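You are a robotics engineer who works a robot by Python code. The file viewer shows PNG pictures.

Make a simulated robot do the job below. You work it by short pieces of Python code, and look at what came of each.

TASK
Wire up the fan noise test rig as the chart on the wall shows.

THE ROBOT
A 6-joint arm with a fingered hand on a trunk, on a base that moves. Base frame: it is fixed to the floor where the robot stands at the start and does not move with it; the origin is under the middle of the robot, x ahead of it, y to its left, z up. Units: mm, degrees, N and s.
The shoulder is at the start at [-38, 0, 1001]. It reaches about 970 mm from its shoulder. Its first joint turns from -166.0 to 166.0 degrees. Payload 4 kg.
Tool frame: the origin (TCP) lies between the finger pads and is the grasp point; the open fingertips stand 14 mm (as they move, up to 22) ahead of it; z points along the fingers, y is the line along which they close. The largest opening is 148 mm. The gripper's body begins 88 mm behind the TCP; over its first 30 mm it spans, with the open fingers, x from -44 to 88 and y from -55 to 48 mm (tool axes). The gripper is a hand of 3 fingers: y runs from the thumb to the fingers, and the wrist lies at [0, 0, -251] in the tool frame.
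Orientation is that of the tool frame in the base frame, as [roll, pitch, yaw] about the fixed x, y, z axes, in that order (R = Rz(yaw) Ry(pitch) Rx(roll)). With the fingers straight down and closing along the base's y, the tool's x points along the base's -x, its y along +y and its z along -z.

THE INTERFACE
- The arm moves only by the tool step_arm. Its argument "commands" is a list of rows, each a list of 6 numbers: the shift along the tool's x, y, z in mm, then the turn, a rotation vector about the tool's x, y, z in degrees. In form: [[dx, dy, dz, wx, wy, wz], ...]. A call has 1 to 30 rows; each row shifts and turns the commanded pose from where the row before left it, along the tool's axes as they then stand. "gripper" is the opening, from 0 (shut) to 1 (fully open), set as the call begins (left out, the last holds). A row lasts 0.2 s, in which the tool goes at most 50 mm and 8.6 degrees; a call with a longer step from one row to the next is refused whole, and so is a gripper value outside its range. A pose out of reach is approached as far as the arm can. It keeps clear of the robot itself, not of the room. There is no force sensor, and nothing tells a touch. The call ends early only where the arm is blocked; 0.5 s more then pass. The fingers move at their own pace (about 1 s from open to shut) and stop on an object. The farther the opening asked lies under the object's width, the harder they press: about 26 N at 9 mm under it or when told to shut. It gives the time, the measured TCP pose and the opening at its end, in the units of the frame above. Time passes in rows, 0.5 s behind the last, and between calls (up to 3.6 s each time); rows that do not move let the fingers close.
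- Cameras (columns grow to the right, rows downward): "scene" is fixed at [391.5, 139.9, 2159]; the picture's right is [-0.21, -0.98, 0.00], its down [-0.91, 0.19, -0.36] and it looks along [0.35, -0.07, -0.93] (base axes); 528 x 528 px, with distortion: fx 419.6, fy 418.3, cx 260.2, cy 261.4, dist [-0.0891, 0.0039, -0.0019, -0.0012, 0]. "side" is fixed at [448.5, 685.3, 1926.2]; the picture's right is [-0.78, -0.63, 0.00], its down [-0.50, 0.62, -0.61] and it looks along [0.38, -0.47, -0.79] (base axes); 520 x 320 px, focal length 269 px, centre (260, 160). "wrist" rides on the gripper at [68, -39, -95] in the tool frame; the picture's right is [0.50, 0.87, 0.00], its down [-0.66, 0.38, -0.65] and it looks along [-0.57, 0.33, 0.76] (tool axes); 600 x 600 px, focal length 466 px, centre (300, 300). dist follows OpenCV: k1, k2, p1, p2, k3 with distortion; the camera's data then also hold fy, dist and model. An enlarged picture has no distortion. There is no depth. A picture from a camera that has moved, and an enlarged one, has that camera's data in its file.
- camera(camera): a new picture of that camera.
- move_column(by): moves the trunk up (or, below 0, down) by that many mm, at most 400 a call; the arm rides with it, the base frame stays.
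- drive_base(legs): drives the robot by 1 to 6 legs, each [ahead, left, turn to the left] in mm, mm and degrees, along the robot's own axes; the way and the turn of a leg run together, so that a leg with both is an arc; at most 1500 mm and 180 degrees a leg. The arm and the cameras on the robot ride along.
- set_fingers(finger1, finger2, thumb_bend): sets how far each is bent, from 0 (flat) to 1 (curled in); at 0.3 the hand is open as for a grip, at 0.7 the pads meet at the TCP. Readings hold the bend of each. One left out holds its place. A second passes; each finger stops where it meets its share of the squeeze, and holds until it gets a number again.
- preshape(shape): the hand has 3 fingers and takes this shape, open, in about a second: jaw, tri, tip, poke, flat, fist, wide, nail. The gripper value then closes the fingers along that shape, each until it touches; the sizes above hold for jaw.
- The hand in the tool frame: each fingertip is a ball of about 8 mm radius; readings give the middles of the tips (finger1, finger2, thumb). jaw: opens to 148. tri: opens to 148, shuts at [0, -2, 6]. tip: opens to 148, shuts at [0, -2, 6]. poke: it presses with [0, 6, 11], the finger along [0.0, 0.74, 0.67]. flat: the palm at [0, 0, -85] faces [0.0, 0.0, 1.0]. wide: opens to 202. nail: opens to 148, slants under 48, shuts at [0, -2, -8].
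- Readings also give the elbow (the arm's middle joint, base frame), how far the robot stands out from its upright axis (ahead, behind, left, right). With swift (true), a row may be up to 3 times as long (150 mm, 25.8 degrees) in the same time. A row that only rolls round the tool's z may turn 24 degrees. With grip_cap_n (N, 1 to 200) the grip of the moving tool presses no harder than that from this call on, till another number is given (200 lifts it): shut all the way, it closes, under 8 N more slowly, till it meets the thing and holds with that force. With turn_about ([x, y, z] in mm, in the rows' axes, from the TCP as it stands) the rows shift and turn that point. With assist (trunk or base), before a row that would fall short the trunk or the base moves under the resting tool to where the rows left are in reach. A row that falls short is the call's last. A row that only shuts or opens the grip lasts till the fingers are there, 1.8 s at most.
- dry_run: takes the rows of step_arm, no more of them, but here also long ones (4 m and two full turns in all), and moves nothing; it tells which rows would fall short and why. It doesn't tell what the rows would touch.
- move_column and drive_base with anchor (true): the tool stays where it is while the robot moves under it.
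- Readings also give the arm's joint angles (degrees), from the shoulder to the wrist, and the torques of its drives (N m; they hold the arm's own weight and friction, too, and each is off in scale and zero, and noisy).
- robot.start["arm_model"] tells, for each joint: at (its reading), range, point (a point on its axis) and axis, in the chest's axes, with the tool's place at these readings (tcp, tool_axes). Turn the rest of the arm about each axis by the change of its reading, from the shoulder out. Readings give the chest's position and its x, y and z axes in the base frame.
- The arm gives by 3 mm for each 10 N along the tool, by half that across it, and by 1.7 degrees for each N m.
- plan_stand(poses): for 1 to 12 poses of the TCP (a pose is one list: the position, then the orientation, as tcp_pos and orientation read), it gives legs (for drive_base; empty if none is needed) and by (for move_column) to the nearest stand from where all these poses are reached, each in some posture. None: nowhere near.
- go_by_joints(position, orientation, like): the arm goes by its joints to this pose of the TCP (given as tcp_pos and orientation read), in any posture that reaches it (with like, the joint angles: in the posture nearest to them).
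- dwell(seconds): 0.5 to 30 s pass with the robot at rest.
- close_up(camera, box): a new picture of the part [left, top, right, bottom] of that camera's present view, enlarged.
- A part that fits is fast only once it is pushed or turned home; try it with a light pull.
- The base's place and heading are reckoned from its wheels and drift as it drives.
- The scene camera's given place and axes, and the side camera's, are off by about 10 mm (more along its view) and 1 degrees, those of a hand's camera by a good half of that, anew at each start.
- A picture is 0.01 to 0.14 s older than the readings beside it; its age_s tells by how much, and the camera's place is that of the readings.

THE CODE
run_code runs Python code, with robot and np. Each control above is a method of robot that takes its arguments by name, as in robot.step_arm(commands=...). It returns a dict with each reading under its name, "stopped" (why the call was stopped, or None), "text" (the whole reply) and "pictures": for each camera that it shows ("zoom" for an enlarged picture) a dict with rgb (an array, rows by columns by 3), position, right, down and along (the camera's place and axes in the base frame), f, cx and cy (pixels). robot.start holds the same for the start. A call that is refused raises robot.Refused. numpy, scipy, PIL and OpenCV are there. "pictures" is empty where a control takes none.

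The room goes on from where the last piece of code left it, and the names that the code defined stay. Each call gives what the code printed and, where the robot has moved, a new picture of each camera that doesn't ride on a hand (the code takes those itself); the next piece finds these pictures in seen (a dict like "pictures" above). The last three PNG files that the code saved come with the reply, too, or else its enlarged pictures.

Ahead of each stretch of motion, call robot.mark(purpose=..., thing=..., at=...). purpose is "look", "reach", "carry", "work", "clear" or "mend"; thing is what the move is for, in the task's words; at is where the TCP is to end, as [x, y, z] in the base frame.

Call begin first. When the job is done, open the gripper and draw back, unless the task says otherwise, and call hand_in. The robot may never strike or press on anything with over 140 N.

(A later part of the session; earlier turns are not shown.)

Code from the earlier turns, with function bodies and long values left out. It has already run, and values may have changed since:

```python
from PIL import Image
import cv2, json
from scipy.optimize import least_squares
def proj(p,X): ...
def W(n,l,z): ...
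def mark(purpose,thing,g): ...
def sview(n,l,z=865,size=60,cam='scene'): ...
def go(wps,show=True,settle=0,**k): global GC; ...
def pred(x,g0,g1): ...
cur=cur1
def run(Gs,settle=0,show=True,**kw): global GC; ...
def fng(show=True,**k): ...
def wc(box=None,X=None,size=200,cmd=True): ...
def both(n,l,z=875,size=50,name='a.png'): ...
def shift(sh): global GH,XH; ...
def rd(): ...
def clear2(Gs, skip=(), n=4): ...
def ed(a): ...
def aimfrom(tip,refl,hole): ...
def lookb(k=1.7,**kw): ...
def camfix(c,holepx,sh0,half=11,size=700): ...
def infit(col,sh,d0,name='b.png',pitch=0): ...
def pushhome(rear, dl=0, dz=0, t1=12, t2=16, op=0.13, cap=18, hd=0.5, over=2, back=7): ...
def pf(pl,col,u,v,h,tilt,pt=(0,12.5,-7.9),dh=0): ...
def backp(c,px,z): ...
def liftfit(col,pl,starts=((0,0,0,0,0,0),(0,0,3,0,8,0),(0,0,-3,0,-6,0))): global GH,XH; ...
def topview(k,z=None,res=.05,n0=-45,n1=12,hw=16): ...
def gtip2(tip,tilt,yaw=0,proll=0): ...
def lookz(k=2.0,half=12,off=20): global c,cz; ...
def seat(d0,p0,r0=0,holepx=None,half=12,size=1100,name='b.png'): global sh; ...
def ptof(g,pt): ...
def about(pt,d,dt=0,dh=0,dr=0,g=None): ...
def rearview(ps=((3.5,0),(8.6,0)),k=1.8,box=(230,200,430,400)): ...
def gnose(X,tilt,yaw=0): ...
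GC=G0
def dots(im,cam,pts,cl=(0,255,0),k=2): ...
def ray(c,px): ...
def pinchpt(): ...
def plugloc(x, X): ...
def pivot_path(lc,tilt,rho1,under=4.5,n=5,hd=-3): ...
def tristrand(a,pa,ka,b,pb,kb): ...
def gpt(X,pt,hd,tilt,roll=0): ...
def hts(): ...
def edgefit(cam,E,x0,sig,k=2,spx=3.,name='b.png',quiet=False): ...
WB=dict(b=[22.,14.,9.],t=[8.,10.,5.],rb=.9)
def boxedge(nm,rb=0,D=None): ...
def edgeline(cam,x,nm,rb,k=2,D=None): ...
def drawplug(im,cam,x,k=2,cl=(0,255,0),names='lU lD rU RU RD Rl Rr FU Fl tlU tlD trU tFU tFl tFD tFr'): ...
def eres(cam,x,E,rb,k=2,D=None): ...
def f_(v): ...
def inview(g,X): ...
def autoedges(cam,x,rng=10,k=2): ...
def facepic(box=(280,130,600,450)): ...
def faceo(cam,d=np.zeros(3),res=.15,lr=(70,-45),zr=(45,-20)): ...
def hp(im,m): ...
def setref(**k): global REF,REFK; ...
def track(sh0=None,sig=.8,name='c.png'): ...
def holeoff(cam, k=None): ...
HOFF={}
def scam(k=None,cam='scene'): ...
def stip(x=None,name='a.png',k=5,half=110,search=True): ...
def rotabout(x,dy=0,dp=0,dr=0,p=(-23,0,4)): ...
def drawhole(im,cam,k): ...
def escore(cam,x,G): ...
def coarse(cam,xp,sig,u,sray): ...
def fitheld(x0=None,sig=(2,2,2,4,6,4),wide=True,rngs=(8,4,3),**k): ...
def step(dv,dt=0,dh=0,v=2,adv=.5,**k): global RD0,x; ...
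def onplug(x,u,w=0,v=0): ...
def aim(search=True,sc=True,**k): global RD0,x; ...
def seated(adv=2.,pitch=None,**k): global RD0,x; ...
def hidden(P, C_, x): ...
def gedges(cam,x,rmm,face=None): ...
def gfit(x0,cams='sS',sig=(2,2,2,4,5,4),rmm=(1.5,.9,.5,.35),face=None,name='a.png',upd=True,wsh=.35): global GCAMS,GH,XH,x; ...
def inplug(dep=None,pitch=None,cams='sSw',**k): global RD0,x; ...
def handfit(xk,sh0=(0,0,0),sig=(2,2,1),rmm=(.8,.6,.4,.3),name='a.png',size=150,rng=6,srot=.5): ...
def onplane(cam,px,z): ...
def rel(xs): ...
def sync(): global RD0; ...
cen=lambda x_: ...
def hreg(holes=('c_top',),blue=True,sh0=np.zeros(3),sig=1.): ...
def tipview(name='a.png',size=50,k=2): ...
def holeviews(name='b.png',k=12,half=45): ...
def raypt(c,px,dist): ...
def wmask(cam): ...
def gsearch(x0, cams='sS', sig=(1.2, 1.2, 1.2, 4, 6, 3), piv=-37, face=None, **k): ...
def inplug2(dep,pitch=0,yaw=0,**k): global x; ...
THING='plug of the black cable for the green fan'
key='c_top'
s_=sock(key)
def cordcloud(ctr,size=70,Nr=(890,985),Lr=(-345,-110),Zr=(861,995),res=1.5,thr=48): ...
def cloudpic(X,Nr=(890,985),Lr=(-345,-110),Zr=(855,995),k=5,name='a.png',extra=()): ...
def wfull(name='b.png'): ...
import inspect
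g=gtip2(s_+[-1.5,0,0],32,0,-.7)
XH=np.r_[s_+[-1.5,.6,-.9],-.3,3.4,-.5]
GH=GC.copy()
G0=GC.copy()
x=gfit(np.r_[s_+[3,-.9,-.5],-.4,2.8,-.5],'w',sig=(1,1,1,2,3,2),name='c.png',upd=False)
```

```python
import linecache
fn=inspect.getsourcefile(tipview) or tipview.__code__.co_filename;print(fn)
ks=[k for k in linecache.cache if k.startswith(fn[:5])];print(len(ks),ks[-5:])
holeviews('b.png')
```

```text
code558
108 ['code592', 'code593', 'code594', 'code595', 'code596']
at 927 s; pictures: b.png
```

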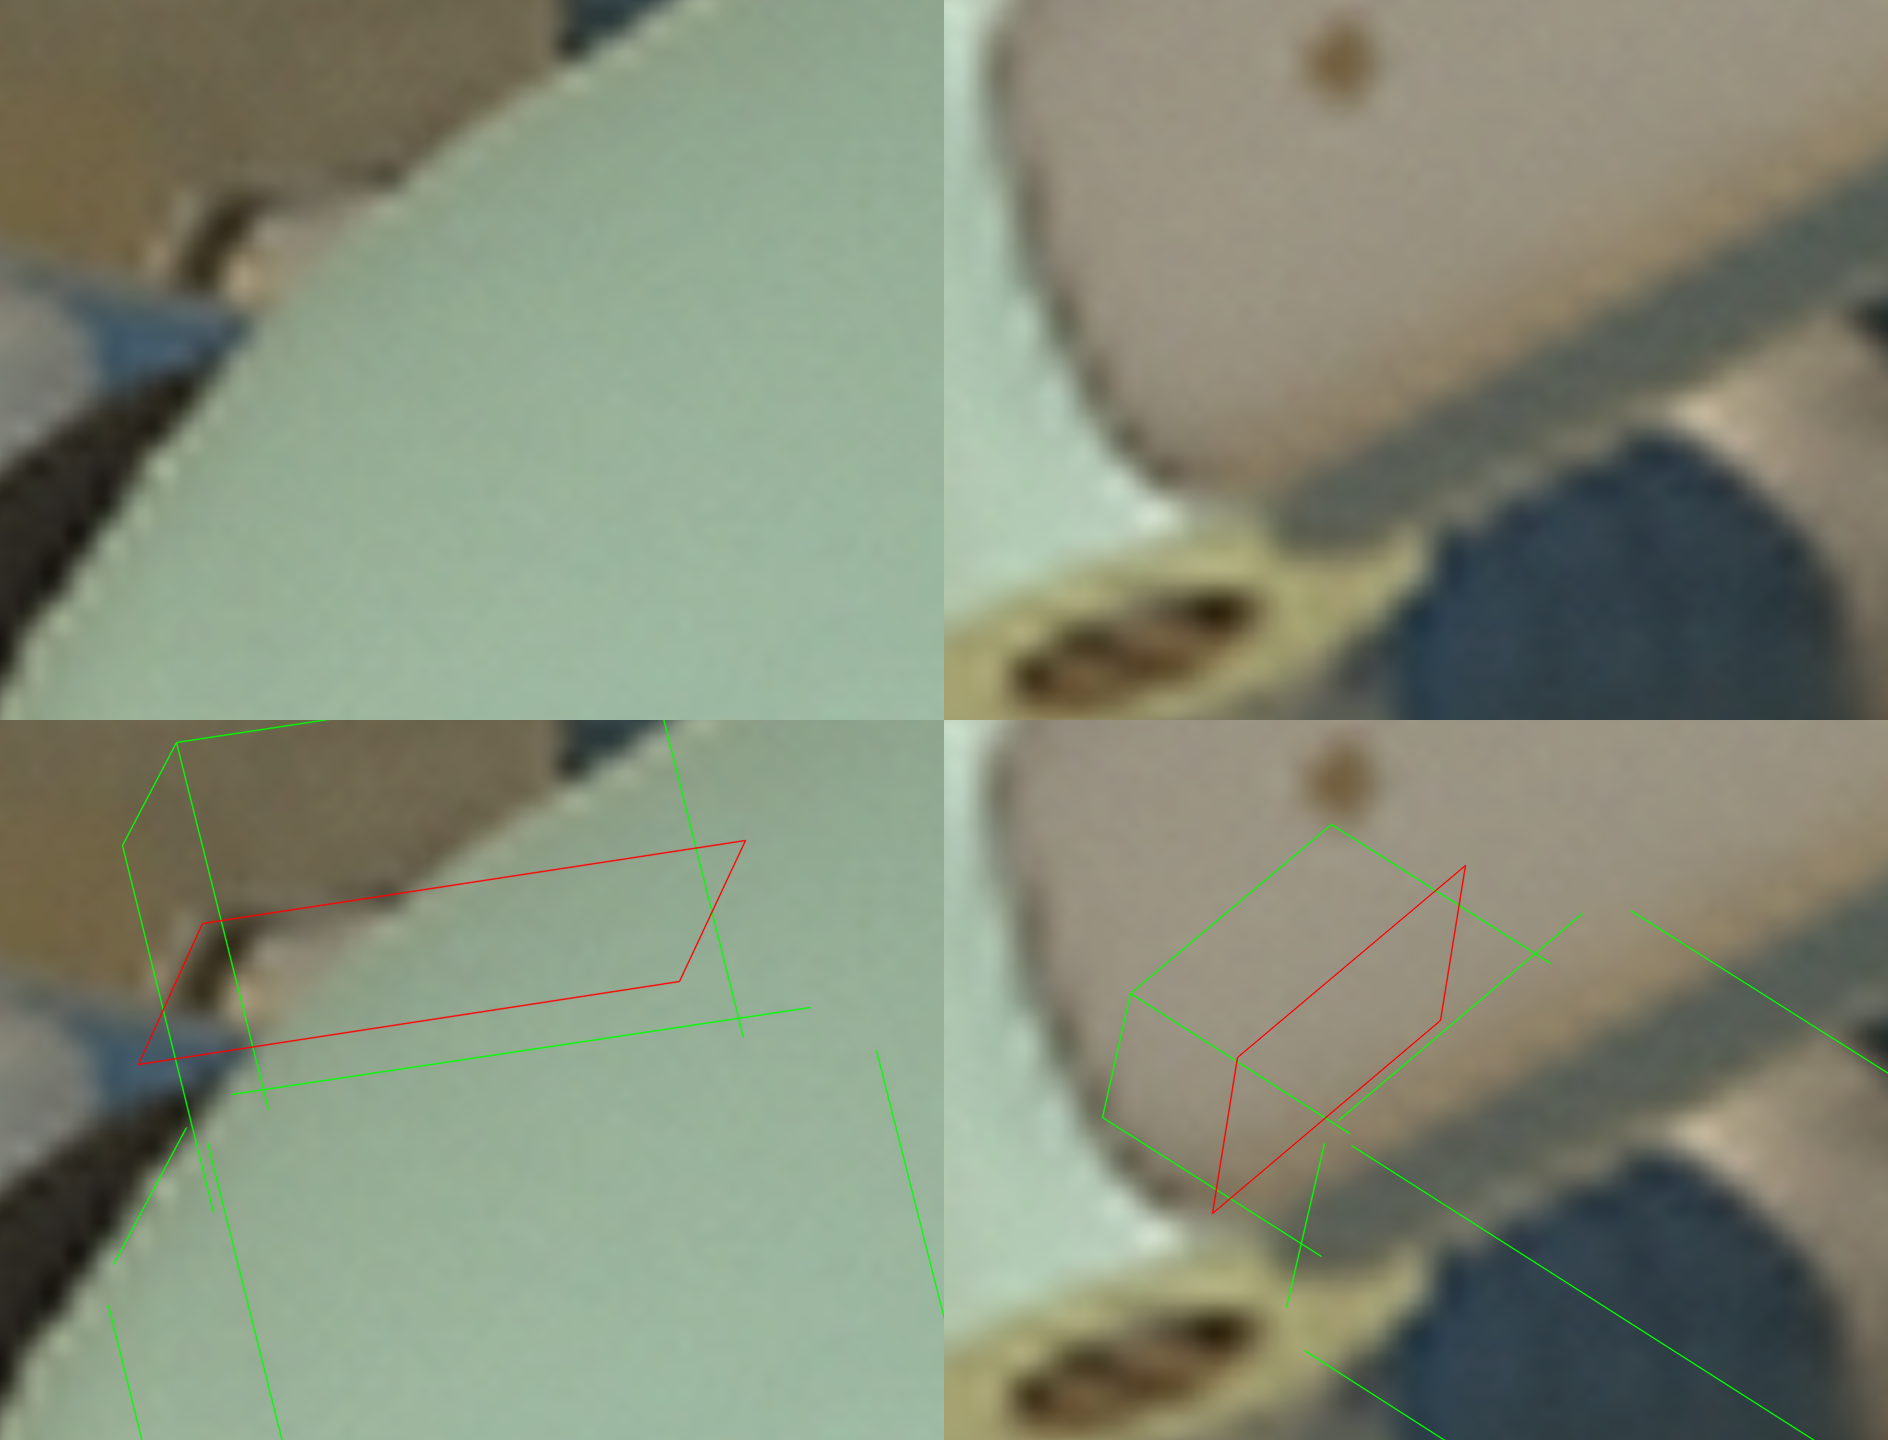

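```python
G0=GC.copy()
run([G0+[0,.5,.1,0,0,0],G0+[.2,1.0,.25,0,0,0]],settle=1)
x=gfit(x,'w',sig=(1,1,1,2,3,2),name='c.png',upd=False)
tipview();print(pred(XH,GH,GC)[:3]-s_,cur['joint torques'])
```

```text
t 927.4 g [ 968.18 -280.43  906.05    2.87   31.9    -1.6 ] err [-2.06 -1.28  1.13 -0.25 -0.1  -0.1 ] q [ 24.9  22.6  77.4  27.4  41.2 -43. ] tips [[13.9, 6.4, -9.4], [-12.9, 3.7, -10.8]]
plug rel [ 2.15 -1.1  -0.62] ypr [-4.31  2.07  1.77] sd [0.39 0.4  0.35 0.36 0.23 0.56] n [32] wrist off [-0.04  0.07  0.  ]
[4.6 1.  0.2] [2.12, -20.22, 0.75, -8.0, 0.5, -0.57, 0.12]
at 927 s; pictures: scene, side, c.png, a.png
```

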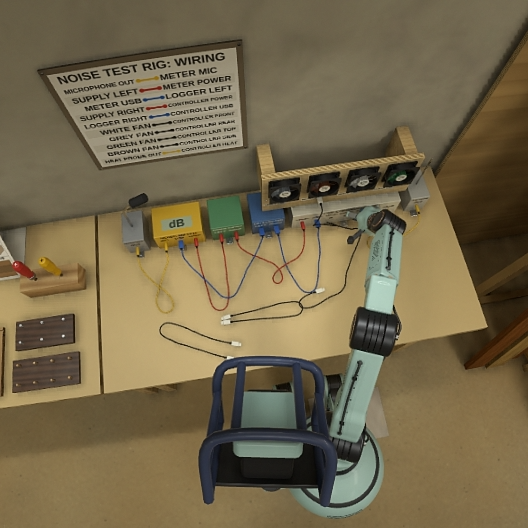

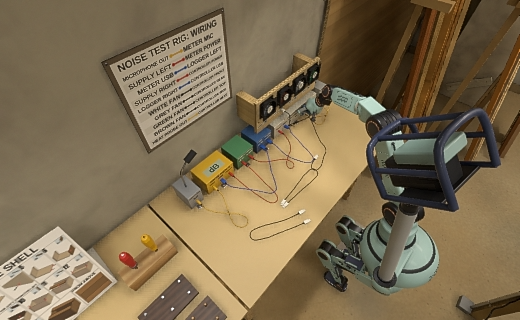

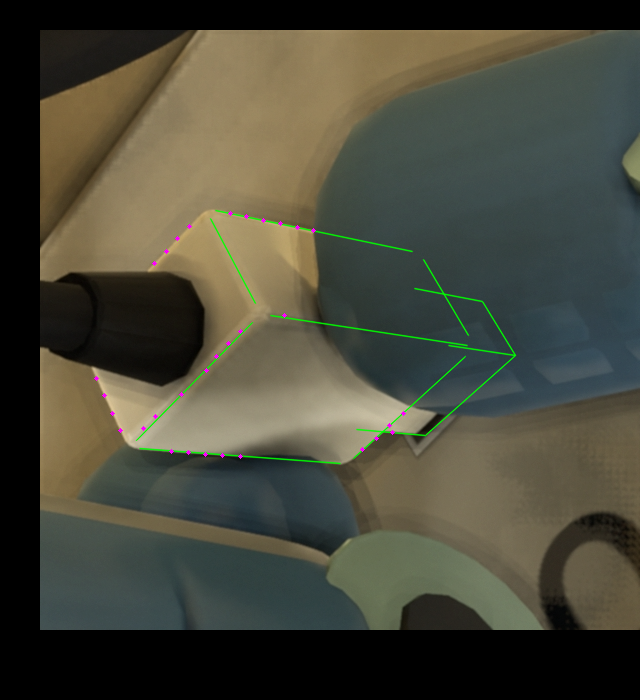

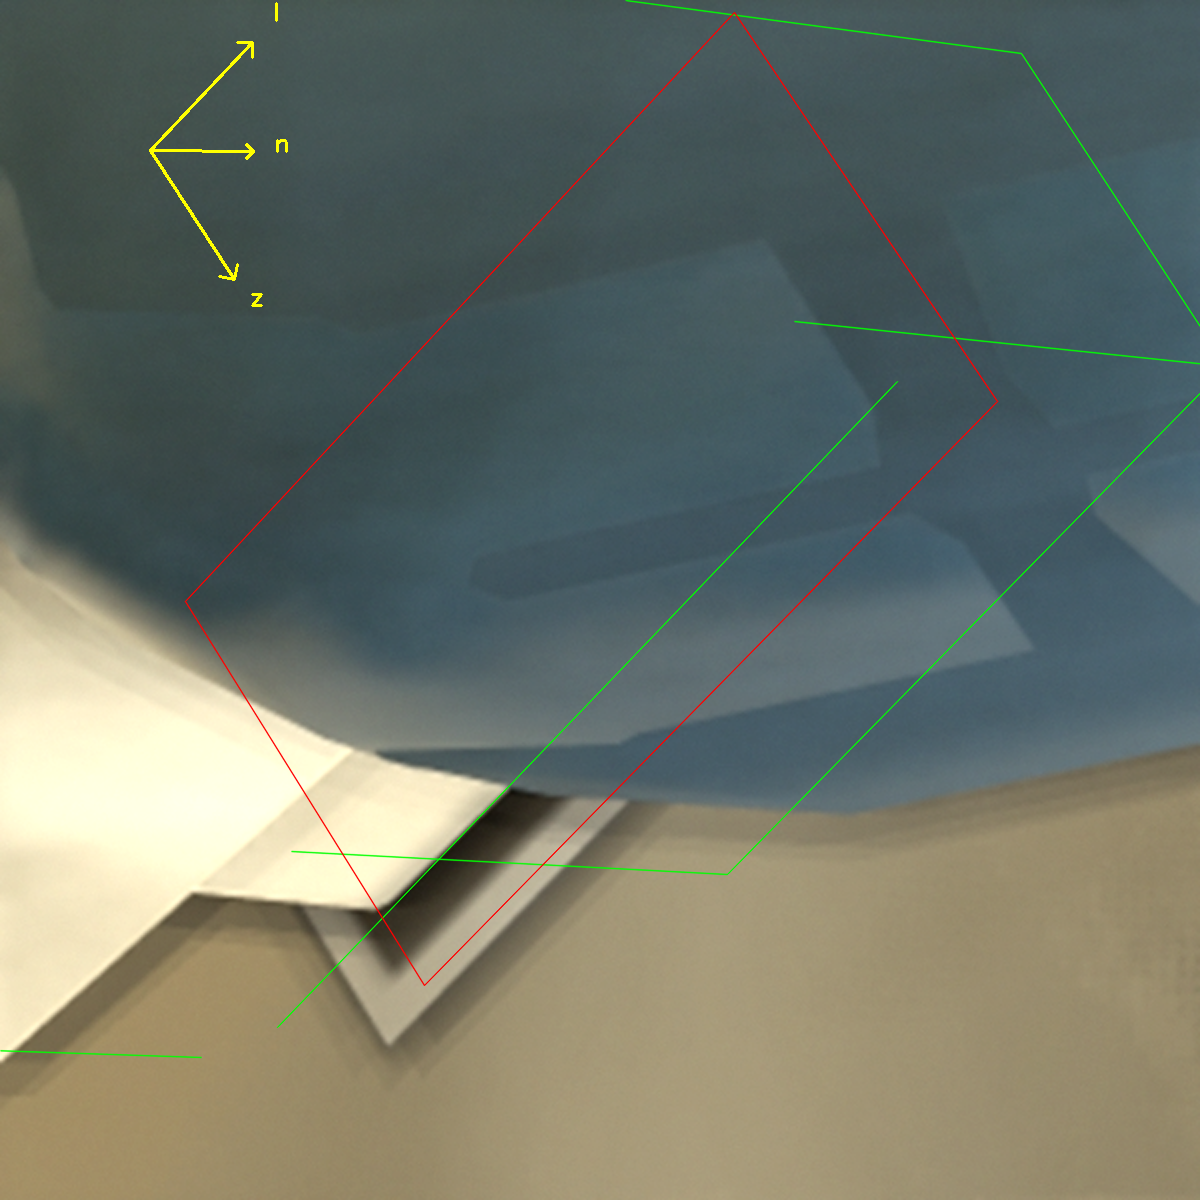

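```python
G0=GC.copy()
run([G0+[.8,-.5,0,0,0,0],G0+[1.8,-.9,0,0,0,0]],settle=1)
x=gfit(x+[.8,0,0,2.5,1,-1],'w',sig=(1,1,1,2,3,2),name='c.png',upd=False)
tipview();print(pred(XH,GH,GC)[:3]-s_,cur['joint torques'],rel(x))
```

```text
t 928.3 g [ 967.61 -280.96  906.35    2.97   31.9    -1.6 ] err [-4.43 -0.9   1.43 -0.15 -0.1  -0.1 ] q [ 25.   22.9  76.9  27.4  41.3 -43. ] tips [[14.1, 4.8, -8.8], [-12.3, 3.4, -11.5]]
plug rel [ 2.96 -1.2  -0.46] ypr [-1.76  2.9   1.67] sd [0.38 0.38 0.36 0.34 0.26 0.52] n [34] wrist off [ 0.   -0.01  0.02]
[6.4 0.1 0.2] [2.64, -19.82, 0.55, -7.79, 0.54, -0.9, 0.03] [[11.2, 13.4, 5.3], [10.9, -13.0, 8.4]]
at 928 s; pictures: scene, side, c.png, a.png
```

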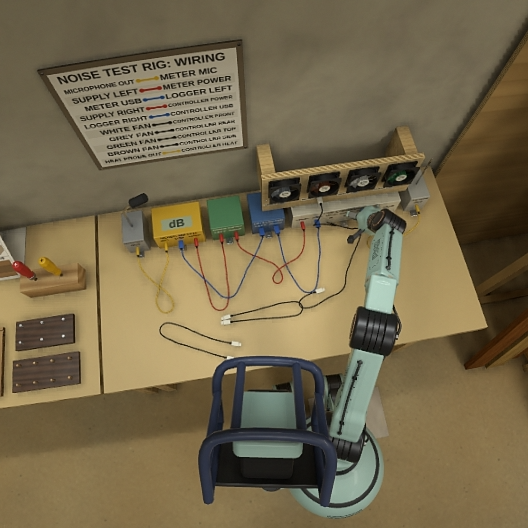

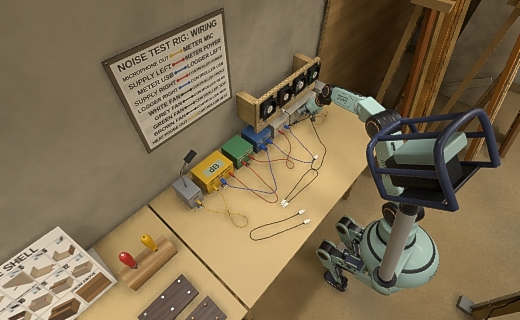

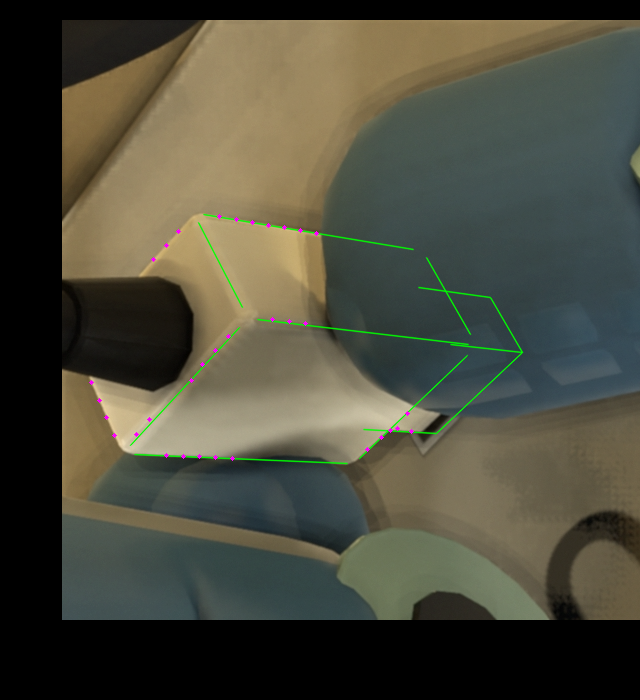

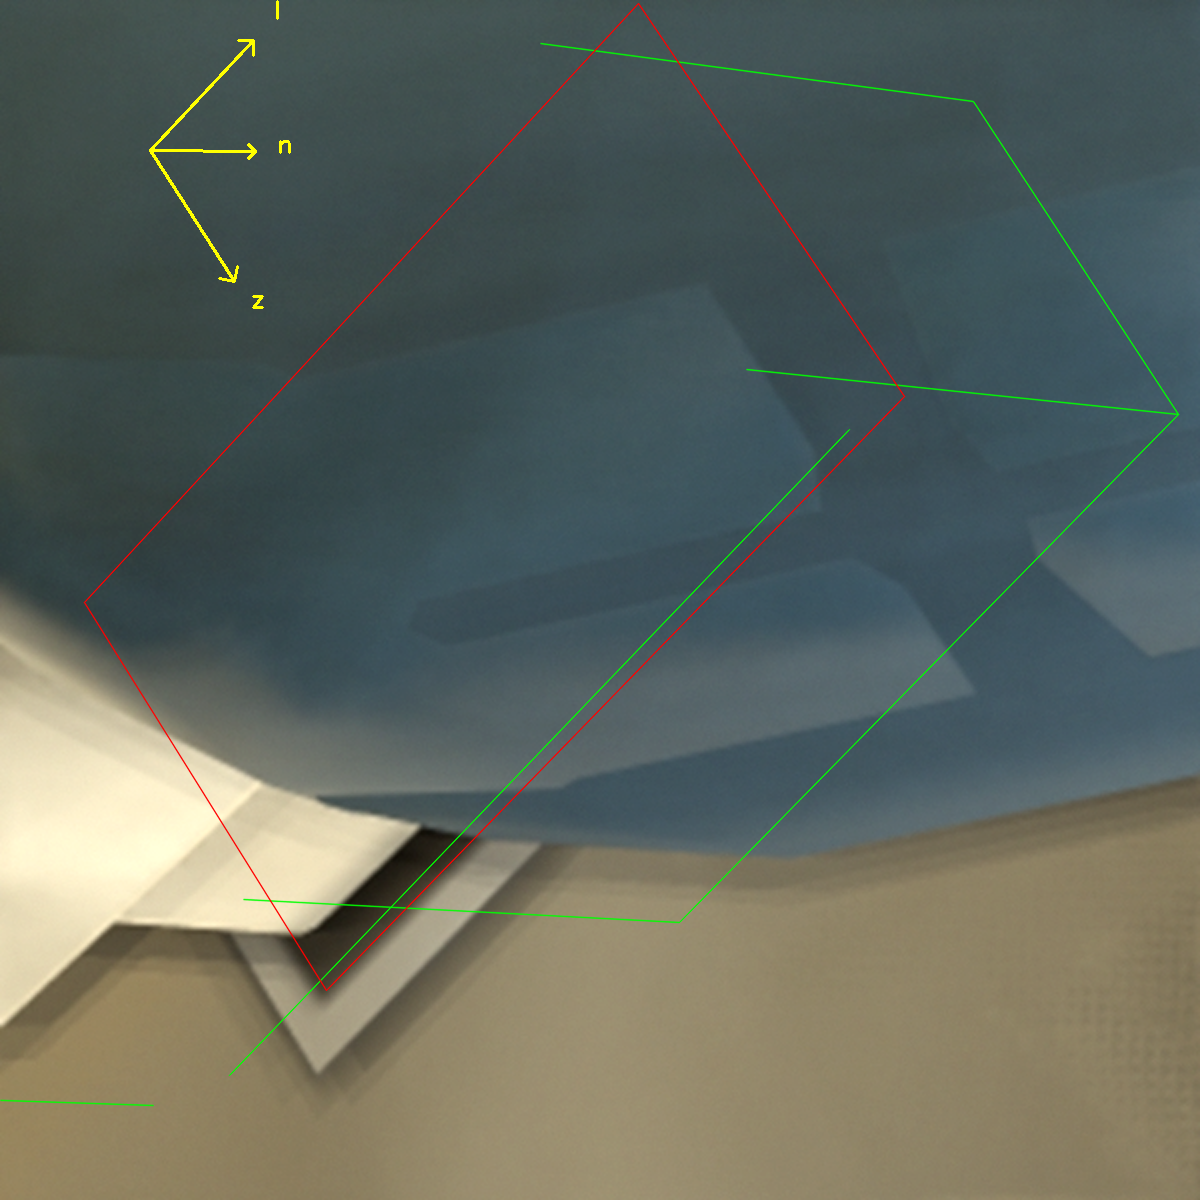

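```python
d=s_+[1.5,-.1,-.1]-x[:3];XH,GH=x.copy(),GC.copy();shift(d);RD0=rd();pp=pinchpt()
Gs=np.array([about(pp,np.array(d_,float),dt=t_) for d_,t_ in (((-.8,0,.8),0),((-5,0,12),1),((-14,0,28),5),((-22,0,36),9),((-24,0,38),10))])
mark('clear',THING,Gs[-1]);print(clear2(Gs[1:]))
run(Gs,gripper=.16,grip_cap_n=18);sync()
both(*(s_+[-25,0,-10]),40,'b.png');wfull('c.png')
```

```text
[(6.3, 'device', 'f2dip'), (8.3, 'device', 'f1dip'), (8.5, 'device', 'thtip'), (16.9, 'c_side', 'f2dip')]
t 929.7 g [ 946.1  -282.26  945.46    3.27   41.6    -1.3 ] err [-0.42 -3.31  1.48  0.15 -0.4   0.2 ] q [ 28.4  15.   88.4  45.8  34.7 -61. ] tips [[16.7, 10.0, -7.6], [-16.4, 8.9, -7.7]]
at 930 s; pictures: scene, side, b.png, c.png
```

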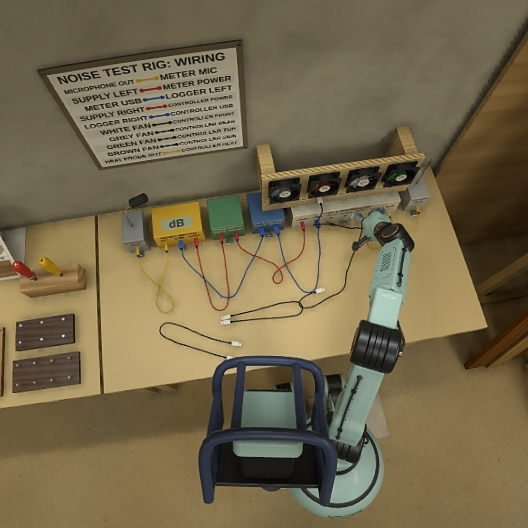

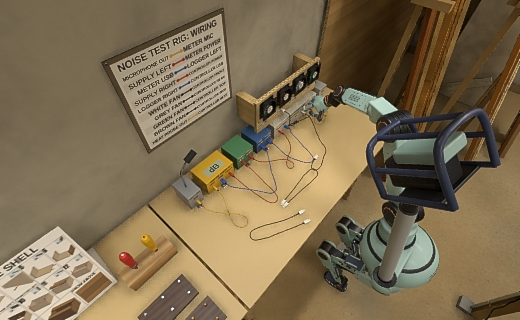

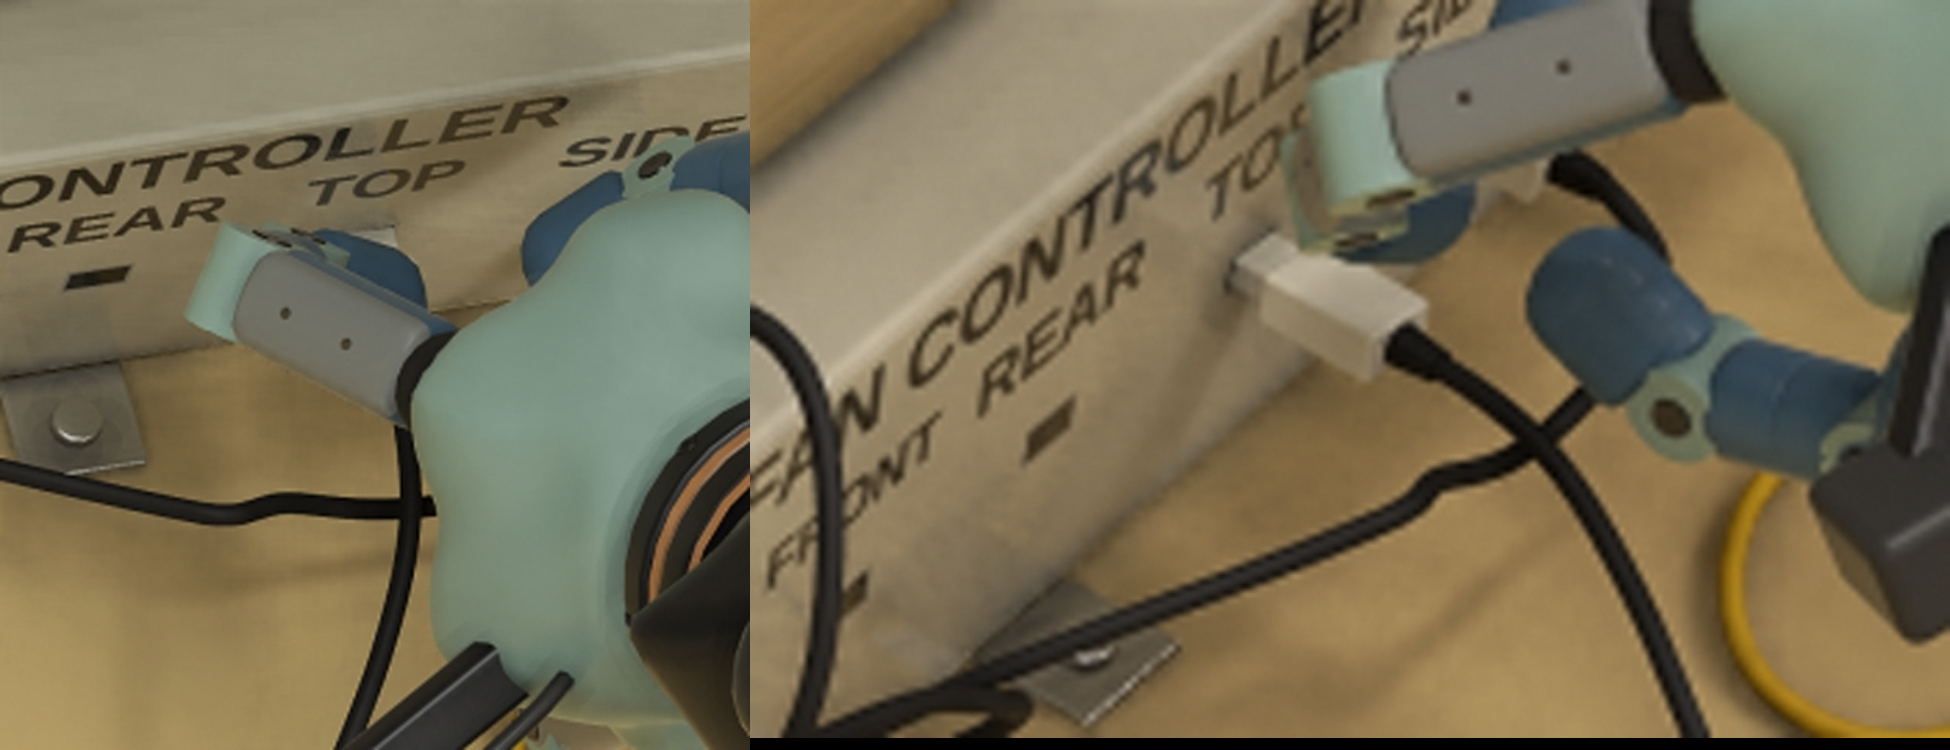

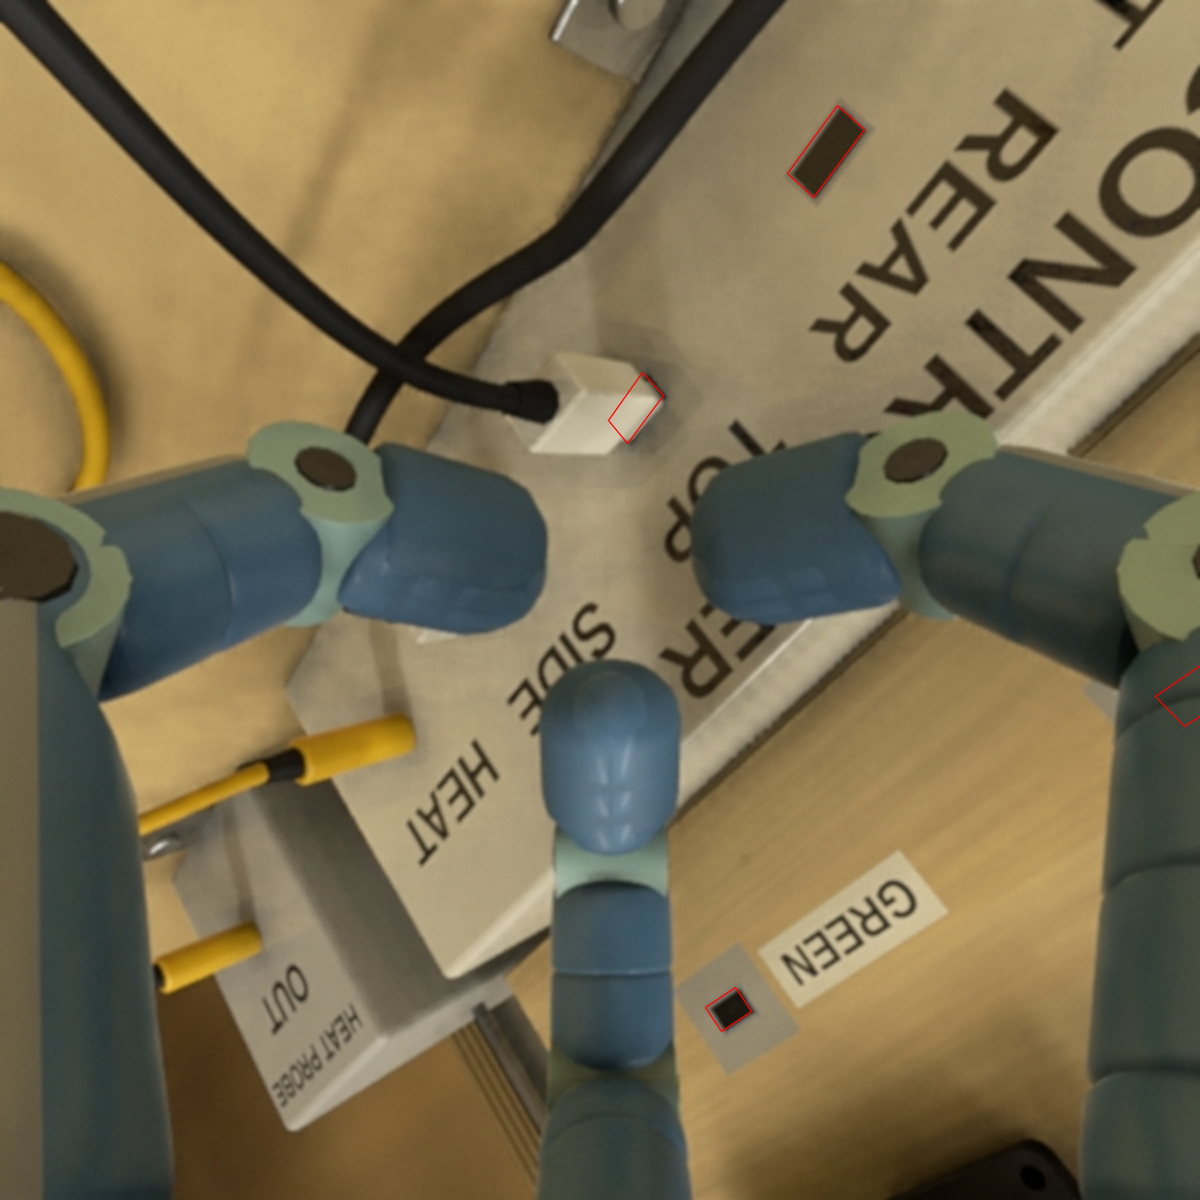

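```python
sh=hreg(holes=('c_rear',),blue=False,sig=1);shift(sh);RD0=rd()
xk=gfit(np.r_[s_+[1.5,0,0],-2,1,0],'Sw',sig=(1.5,.4,.4,4,6,3),rmm=(2,1.5,1.2,.9,.5,.35),face=s_[0],upd=False,name='b.png',wsh=.8)
P3=np.array([0,10.5,6.1])
gF=gpt(onplug(xk,-2.2,2.9),P3,xk[3],45);gU=gpt(onplug(xk,-3,17),P3,xk[3],45);print(gF,gU,GC)
```

```text
c_rear [0.  0.1 0.8] 0.95
hreg [-0.33 -0.06 -0.56] chi 0.5
plug rel [ 1.29 -0.02  1.17] ypr [-0.14  1.64  5.19] sd [0.33 0.56 0.58 0.34 0.27 0.33] n [70, 61] wrist off [1.77 0.86 0.67]
[ 941.22 -278.98  910.49   -0.14   45.      0.  ] [ 940.01 -280.25  924.5    -0.14   45.      0.  ] [ 948.74 -280.32  943.83    3.11   42.     -1.5 ]
at 930 s; pictures: b.png
```

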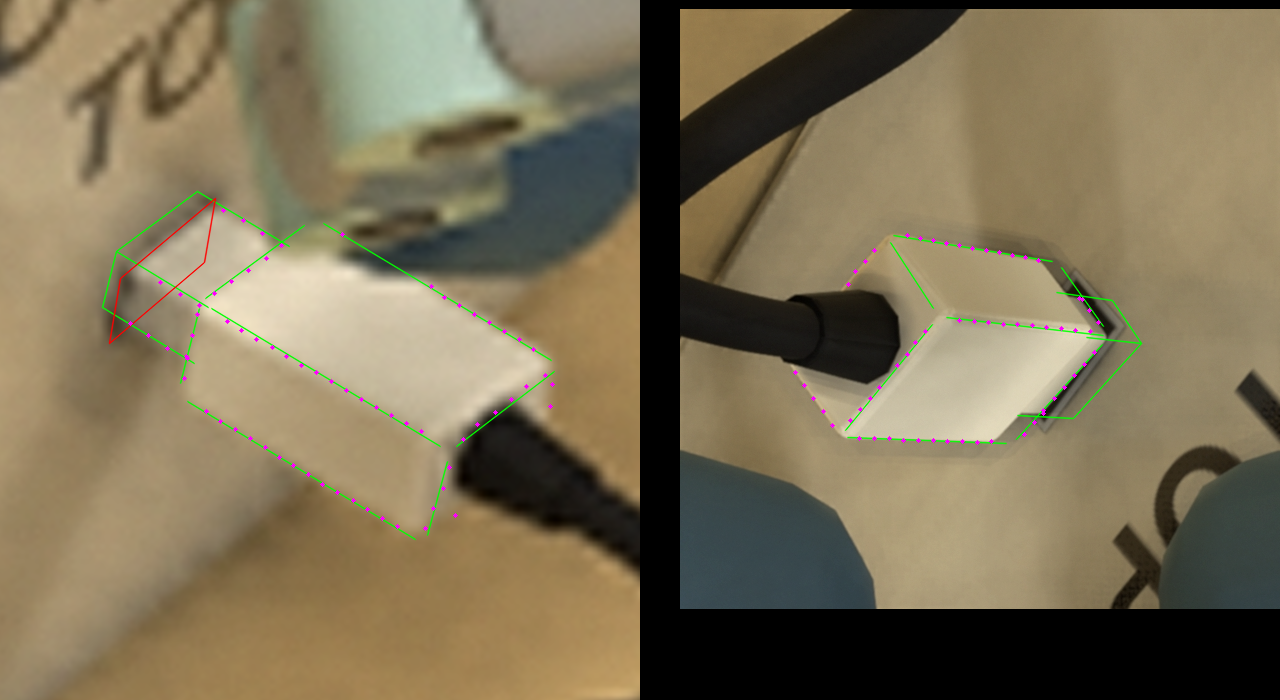

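```python
def nestfit(x0,cams='Sw',rmm=(1.2,.8,.5,.35),wsh=1.,name='b.png',sdep=.6,srot=(4,6,2.5)):
    x0=np.array(x0,float);ctr=onplug(x0,15);Cs=[]
    for ch in cams:
        if ch=='w': Cs.append(wc(X=W(*ctr),size=150))
        else:
            nm='scene' if ch=='s' else 'side';c_=sview(*ctr,14,nm)
            if (key,nm) in HOFF: c_['cx']+=HOFF[key,nm][0];c_['cy']+=HOFF[key,nm][1]
            Cs.append(c_)
    v=np.r_[x0,0,0,0];xof=lambda v,c_:v[:6]+(np.r_[v[6:],0,0,0] if 'P' in c_ else 0)
    for r_ in rmm:
        Es=[gedges(c_,xof(v,c_),r_,s_[0]) for c_ in Cs]
        def f(v):
            r=np.concatenate([eres(c_,xof(v,c_),E,WB['rb'],1)/np.hypot(.07*sc,.45) for c_,(E,sc) in zip(Cs,Es)])
            return np.r_[np.sign(r)*np.sqrt(np.log1p(r*r)),(v[0]-x0[0])/sdep,(v[1:3]-s_[1:])/.12,(v[3:6]-x0[3:])/np.array(srot),v[6:]/wsh]
        o=least_squares(f,v);v=o.x
    V=[]
    for c_,(E,sc) in zip(Cs,Es):
        k=max(1,round(15/sc));big=cv2.resize(np.clip(c_['rgb']*1.25,0,255).astype(np.uint8),None,fx=k,fy=k,interpolation=cv2.INTER_CUBIC);drawplug(big,c_,xof(v,c_),k,names='lU lD rU RU Rl FU Fl tlU tlD trU tFU tFl')
        for nm,(pts,_) in E.items():
            for p in pts: cv2.circle(big,tuple((p*k+(k-1)/2).round().astype(int).tolist()),2,(255,0,255),-1)
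        cx,cy=(proj(c_,W(*onplug(v[:6],15)))*k).astype(int);big=np.pad(big,((400,400),(400,400),(0,0)));V.append(big[cy+50:cy+750,cx+80:cx+720])
    Image.fromarray(np.hstack(V)).save(name);print('nest',v[:3]-s_,v[3:6],'hand shift',-v[6:]);return v[:6],-v[6:]
xk,sh=nestfit(np.r_[s_+[1.3,0,0],-.5,0,1.5])
```

```text
nest [ 0.94 -0.32  0.3 ] [-2.54 -2.2   4.94] hand shift [-0.67 -0.36 -0.16]
at 930 s; pictures: b.png
```

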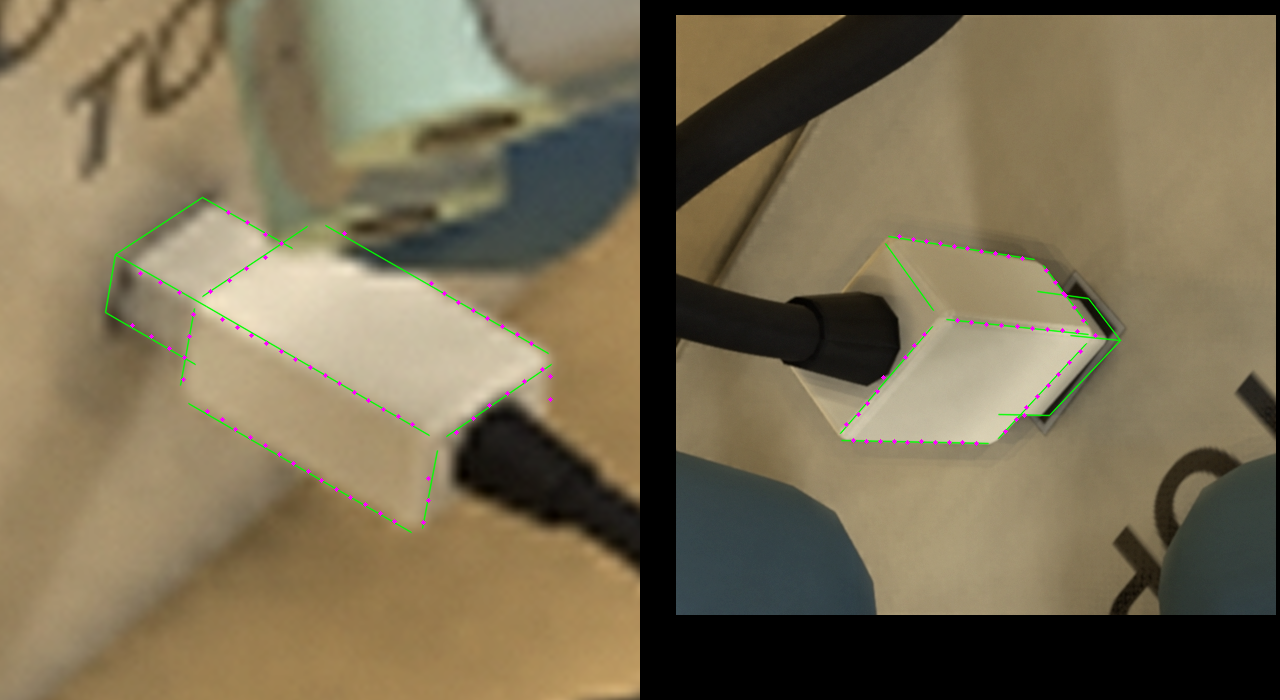

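```python
shift(sh*.7);RD0=rd()
def gmatch(xk,u,w,tilt,pt=None,fr=1.):
    global XH,GH
    pt=P3 if pt is None else pt;sv=XH,GH
    XH=np.r_[xk[:3],0,xk[4],0];GH=gpt(onplug(XH,u,w),pt,0,tilt);g=gtip2(xk[:3],tilt,xk[3],xk[5]*fr);XH,GH=sv
    return gpt(onplug(xk,u,w),pt,g[3],tilt,g[5])
gF=gmatch(xk,-2.2,2.9,44,fr=.7);gU=gF+[-1,0,14,0,0,0];print(gF,gU,clear2([gF])[:3])
mark('reach',THING,gF)
fng(a=.63,b=.63,t=1)
go([gU],cmd=True,v=8);print(cur['bend'],cur['fingertips'])
sh=handfit(xk,sig=(1,1,1),rng=2.4);print(rel(xk))
```

```text
[ 941.23 -277.88  911.97   -2.67   44.      3.46] [ 940.23 -277.88  925.97   -2.67   44.      3.46] [(18.1, 'c_side', 'f2dip'), (27.3, 'device', 'f1dip'), (31.3, 'device', 'f2dip')]
t 931.0 bend [0.68, 0.69, 0.93] [[12.9, 8.5, 1.2], [-12.7, 7.0, 0.9], [-0.4, 21.3, -32.5]] w 22.7
t 932.1 g [ 937.88 -278.48  926.05   -2.53   43.9     3.4 ] err [-2.34 -0.6   0.07  0.14 -0.1  -0.06] q [ 28.3  14.1  94.4  55.6  29.9 -63.8] tips [[18.8, 11.1, 6.7], [-18.2, 10.9, 6.1]]
[0.63, 0.63, 1.0] [[18.8, 11.1, 6.7], [-18.2, 10.9, 6.1], [0.2, 27.6, -38.3]]
hand shift [-0.39 -0.54 -0.92] rot [-0.22 -0.31  0.27] ray [ 0.8  -0.46 -0.39] n 37
[[-2.9, 20.0, 16.3], [-3.5, -17.0, 17.6]]
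at 932 s; pictures: scene, side, a.png
```

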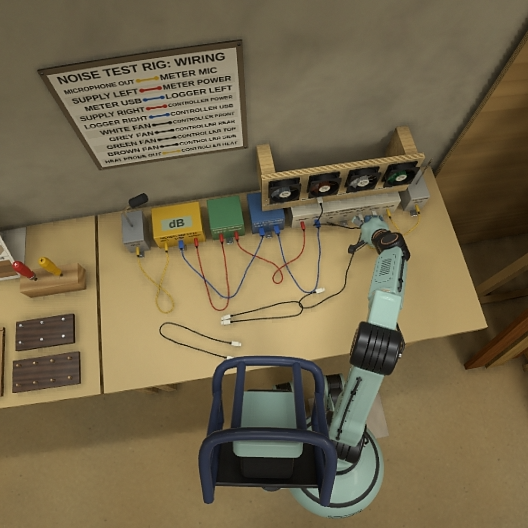

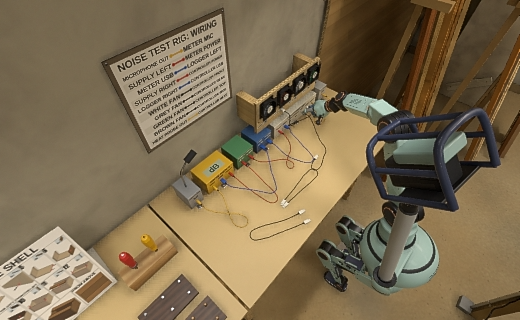

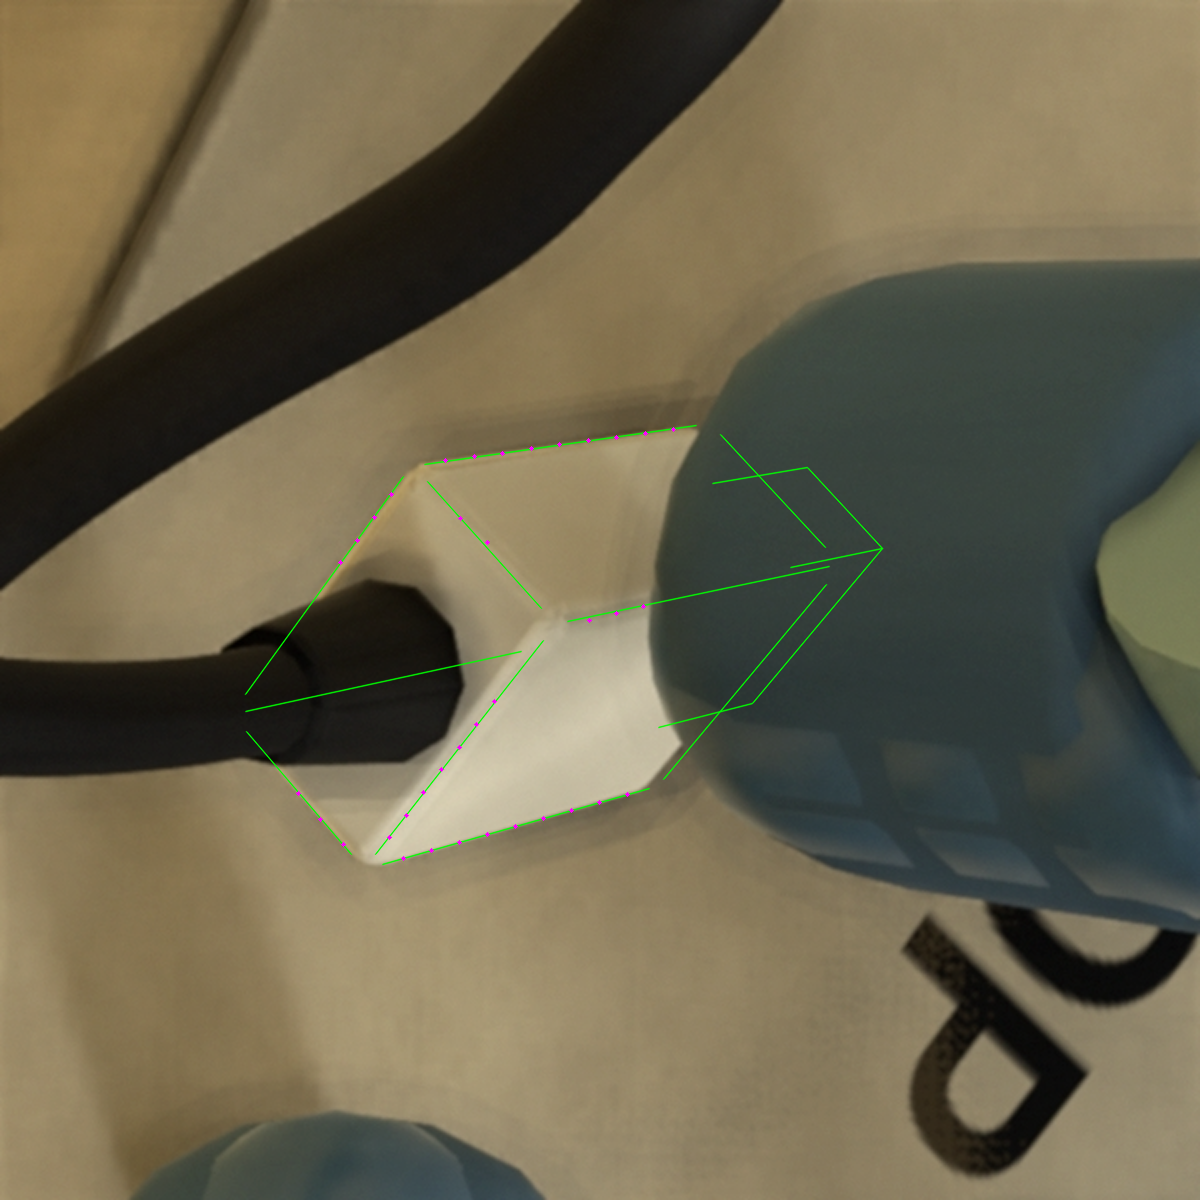

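```python
sh2=hreg(holes=('c_rear',),blue=False,sh0=sh,sig=.6)
shift((sh+sh2)/2);RD0=rd()
go([gF],cmd=True,v=6,settle=1)
sh=handfit(xk,sig=(1,1,1),rng=2.4);sh2=hreg(holes=('c_rear',),blue=False,sh0=sh,sig=.6)
print(plugloc(xk,ptof(GC,P3)+sh)+[30,0,0],plugloc(xk,ptof(GC,P3)+sh2)+[30,0,0])
x,_=nestfit(xk,'S',name='b.png')
```

```text
c_rear [ 0.  -0.1  0.3] 0.94
hreg [-0.06  0.01 -0.39] chi 2.2
t 932.9 g [ 937.67 -276.29  913.95   -2.53   43.9     3.4 ] err [-3.56  1.59  1.97  0.14 -0.1  -0.06] q [ 28.   15.   95.2  57.9  28.6 -66.4] tips [[18.8, 11.1, 6.7], [-18.2, 10.9, 6.1]]
hand shift [1.26 0.62 0.41] rot [ 0.18 -0.33  0.03] ray [ 0.82 -0.48 -0.31] n 30
c_rear [ 0.  -1.5 -1. ] 0.94
hreg [1.38 1.18 0.5 ] chi 1.1
[-0.99  0.71  3.3 ] [-0.9   1.28  3.34]
nest [ 0.89 -0.08  0.07] [-1.74 -4.34  5.35] hand shift [-0. -0. -0.]
at 933 s; pictures: scene, side, a.png, b.png
```

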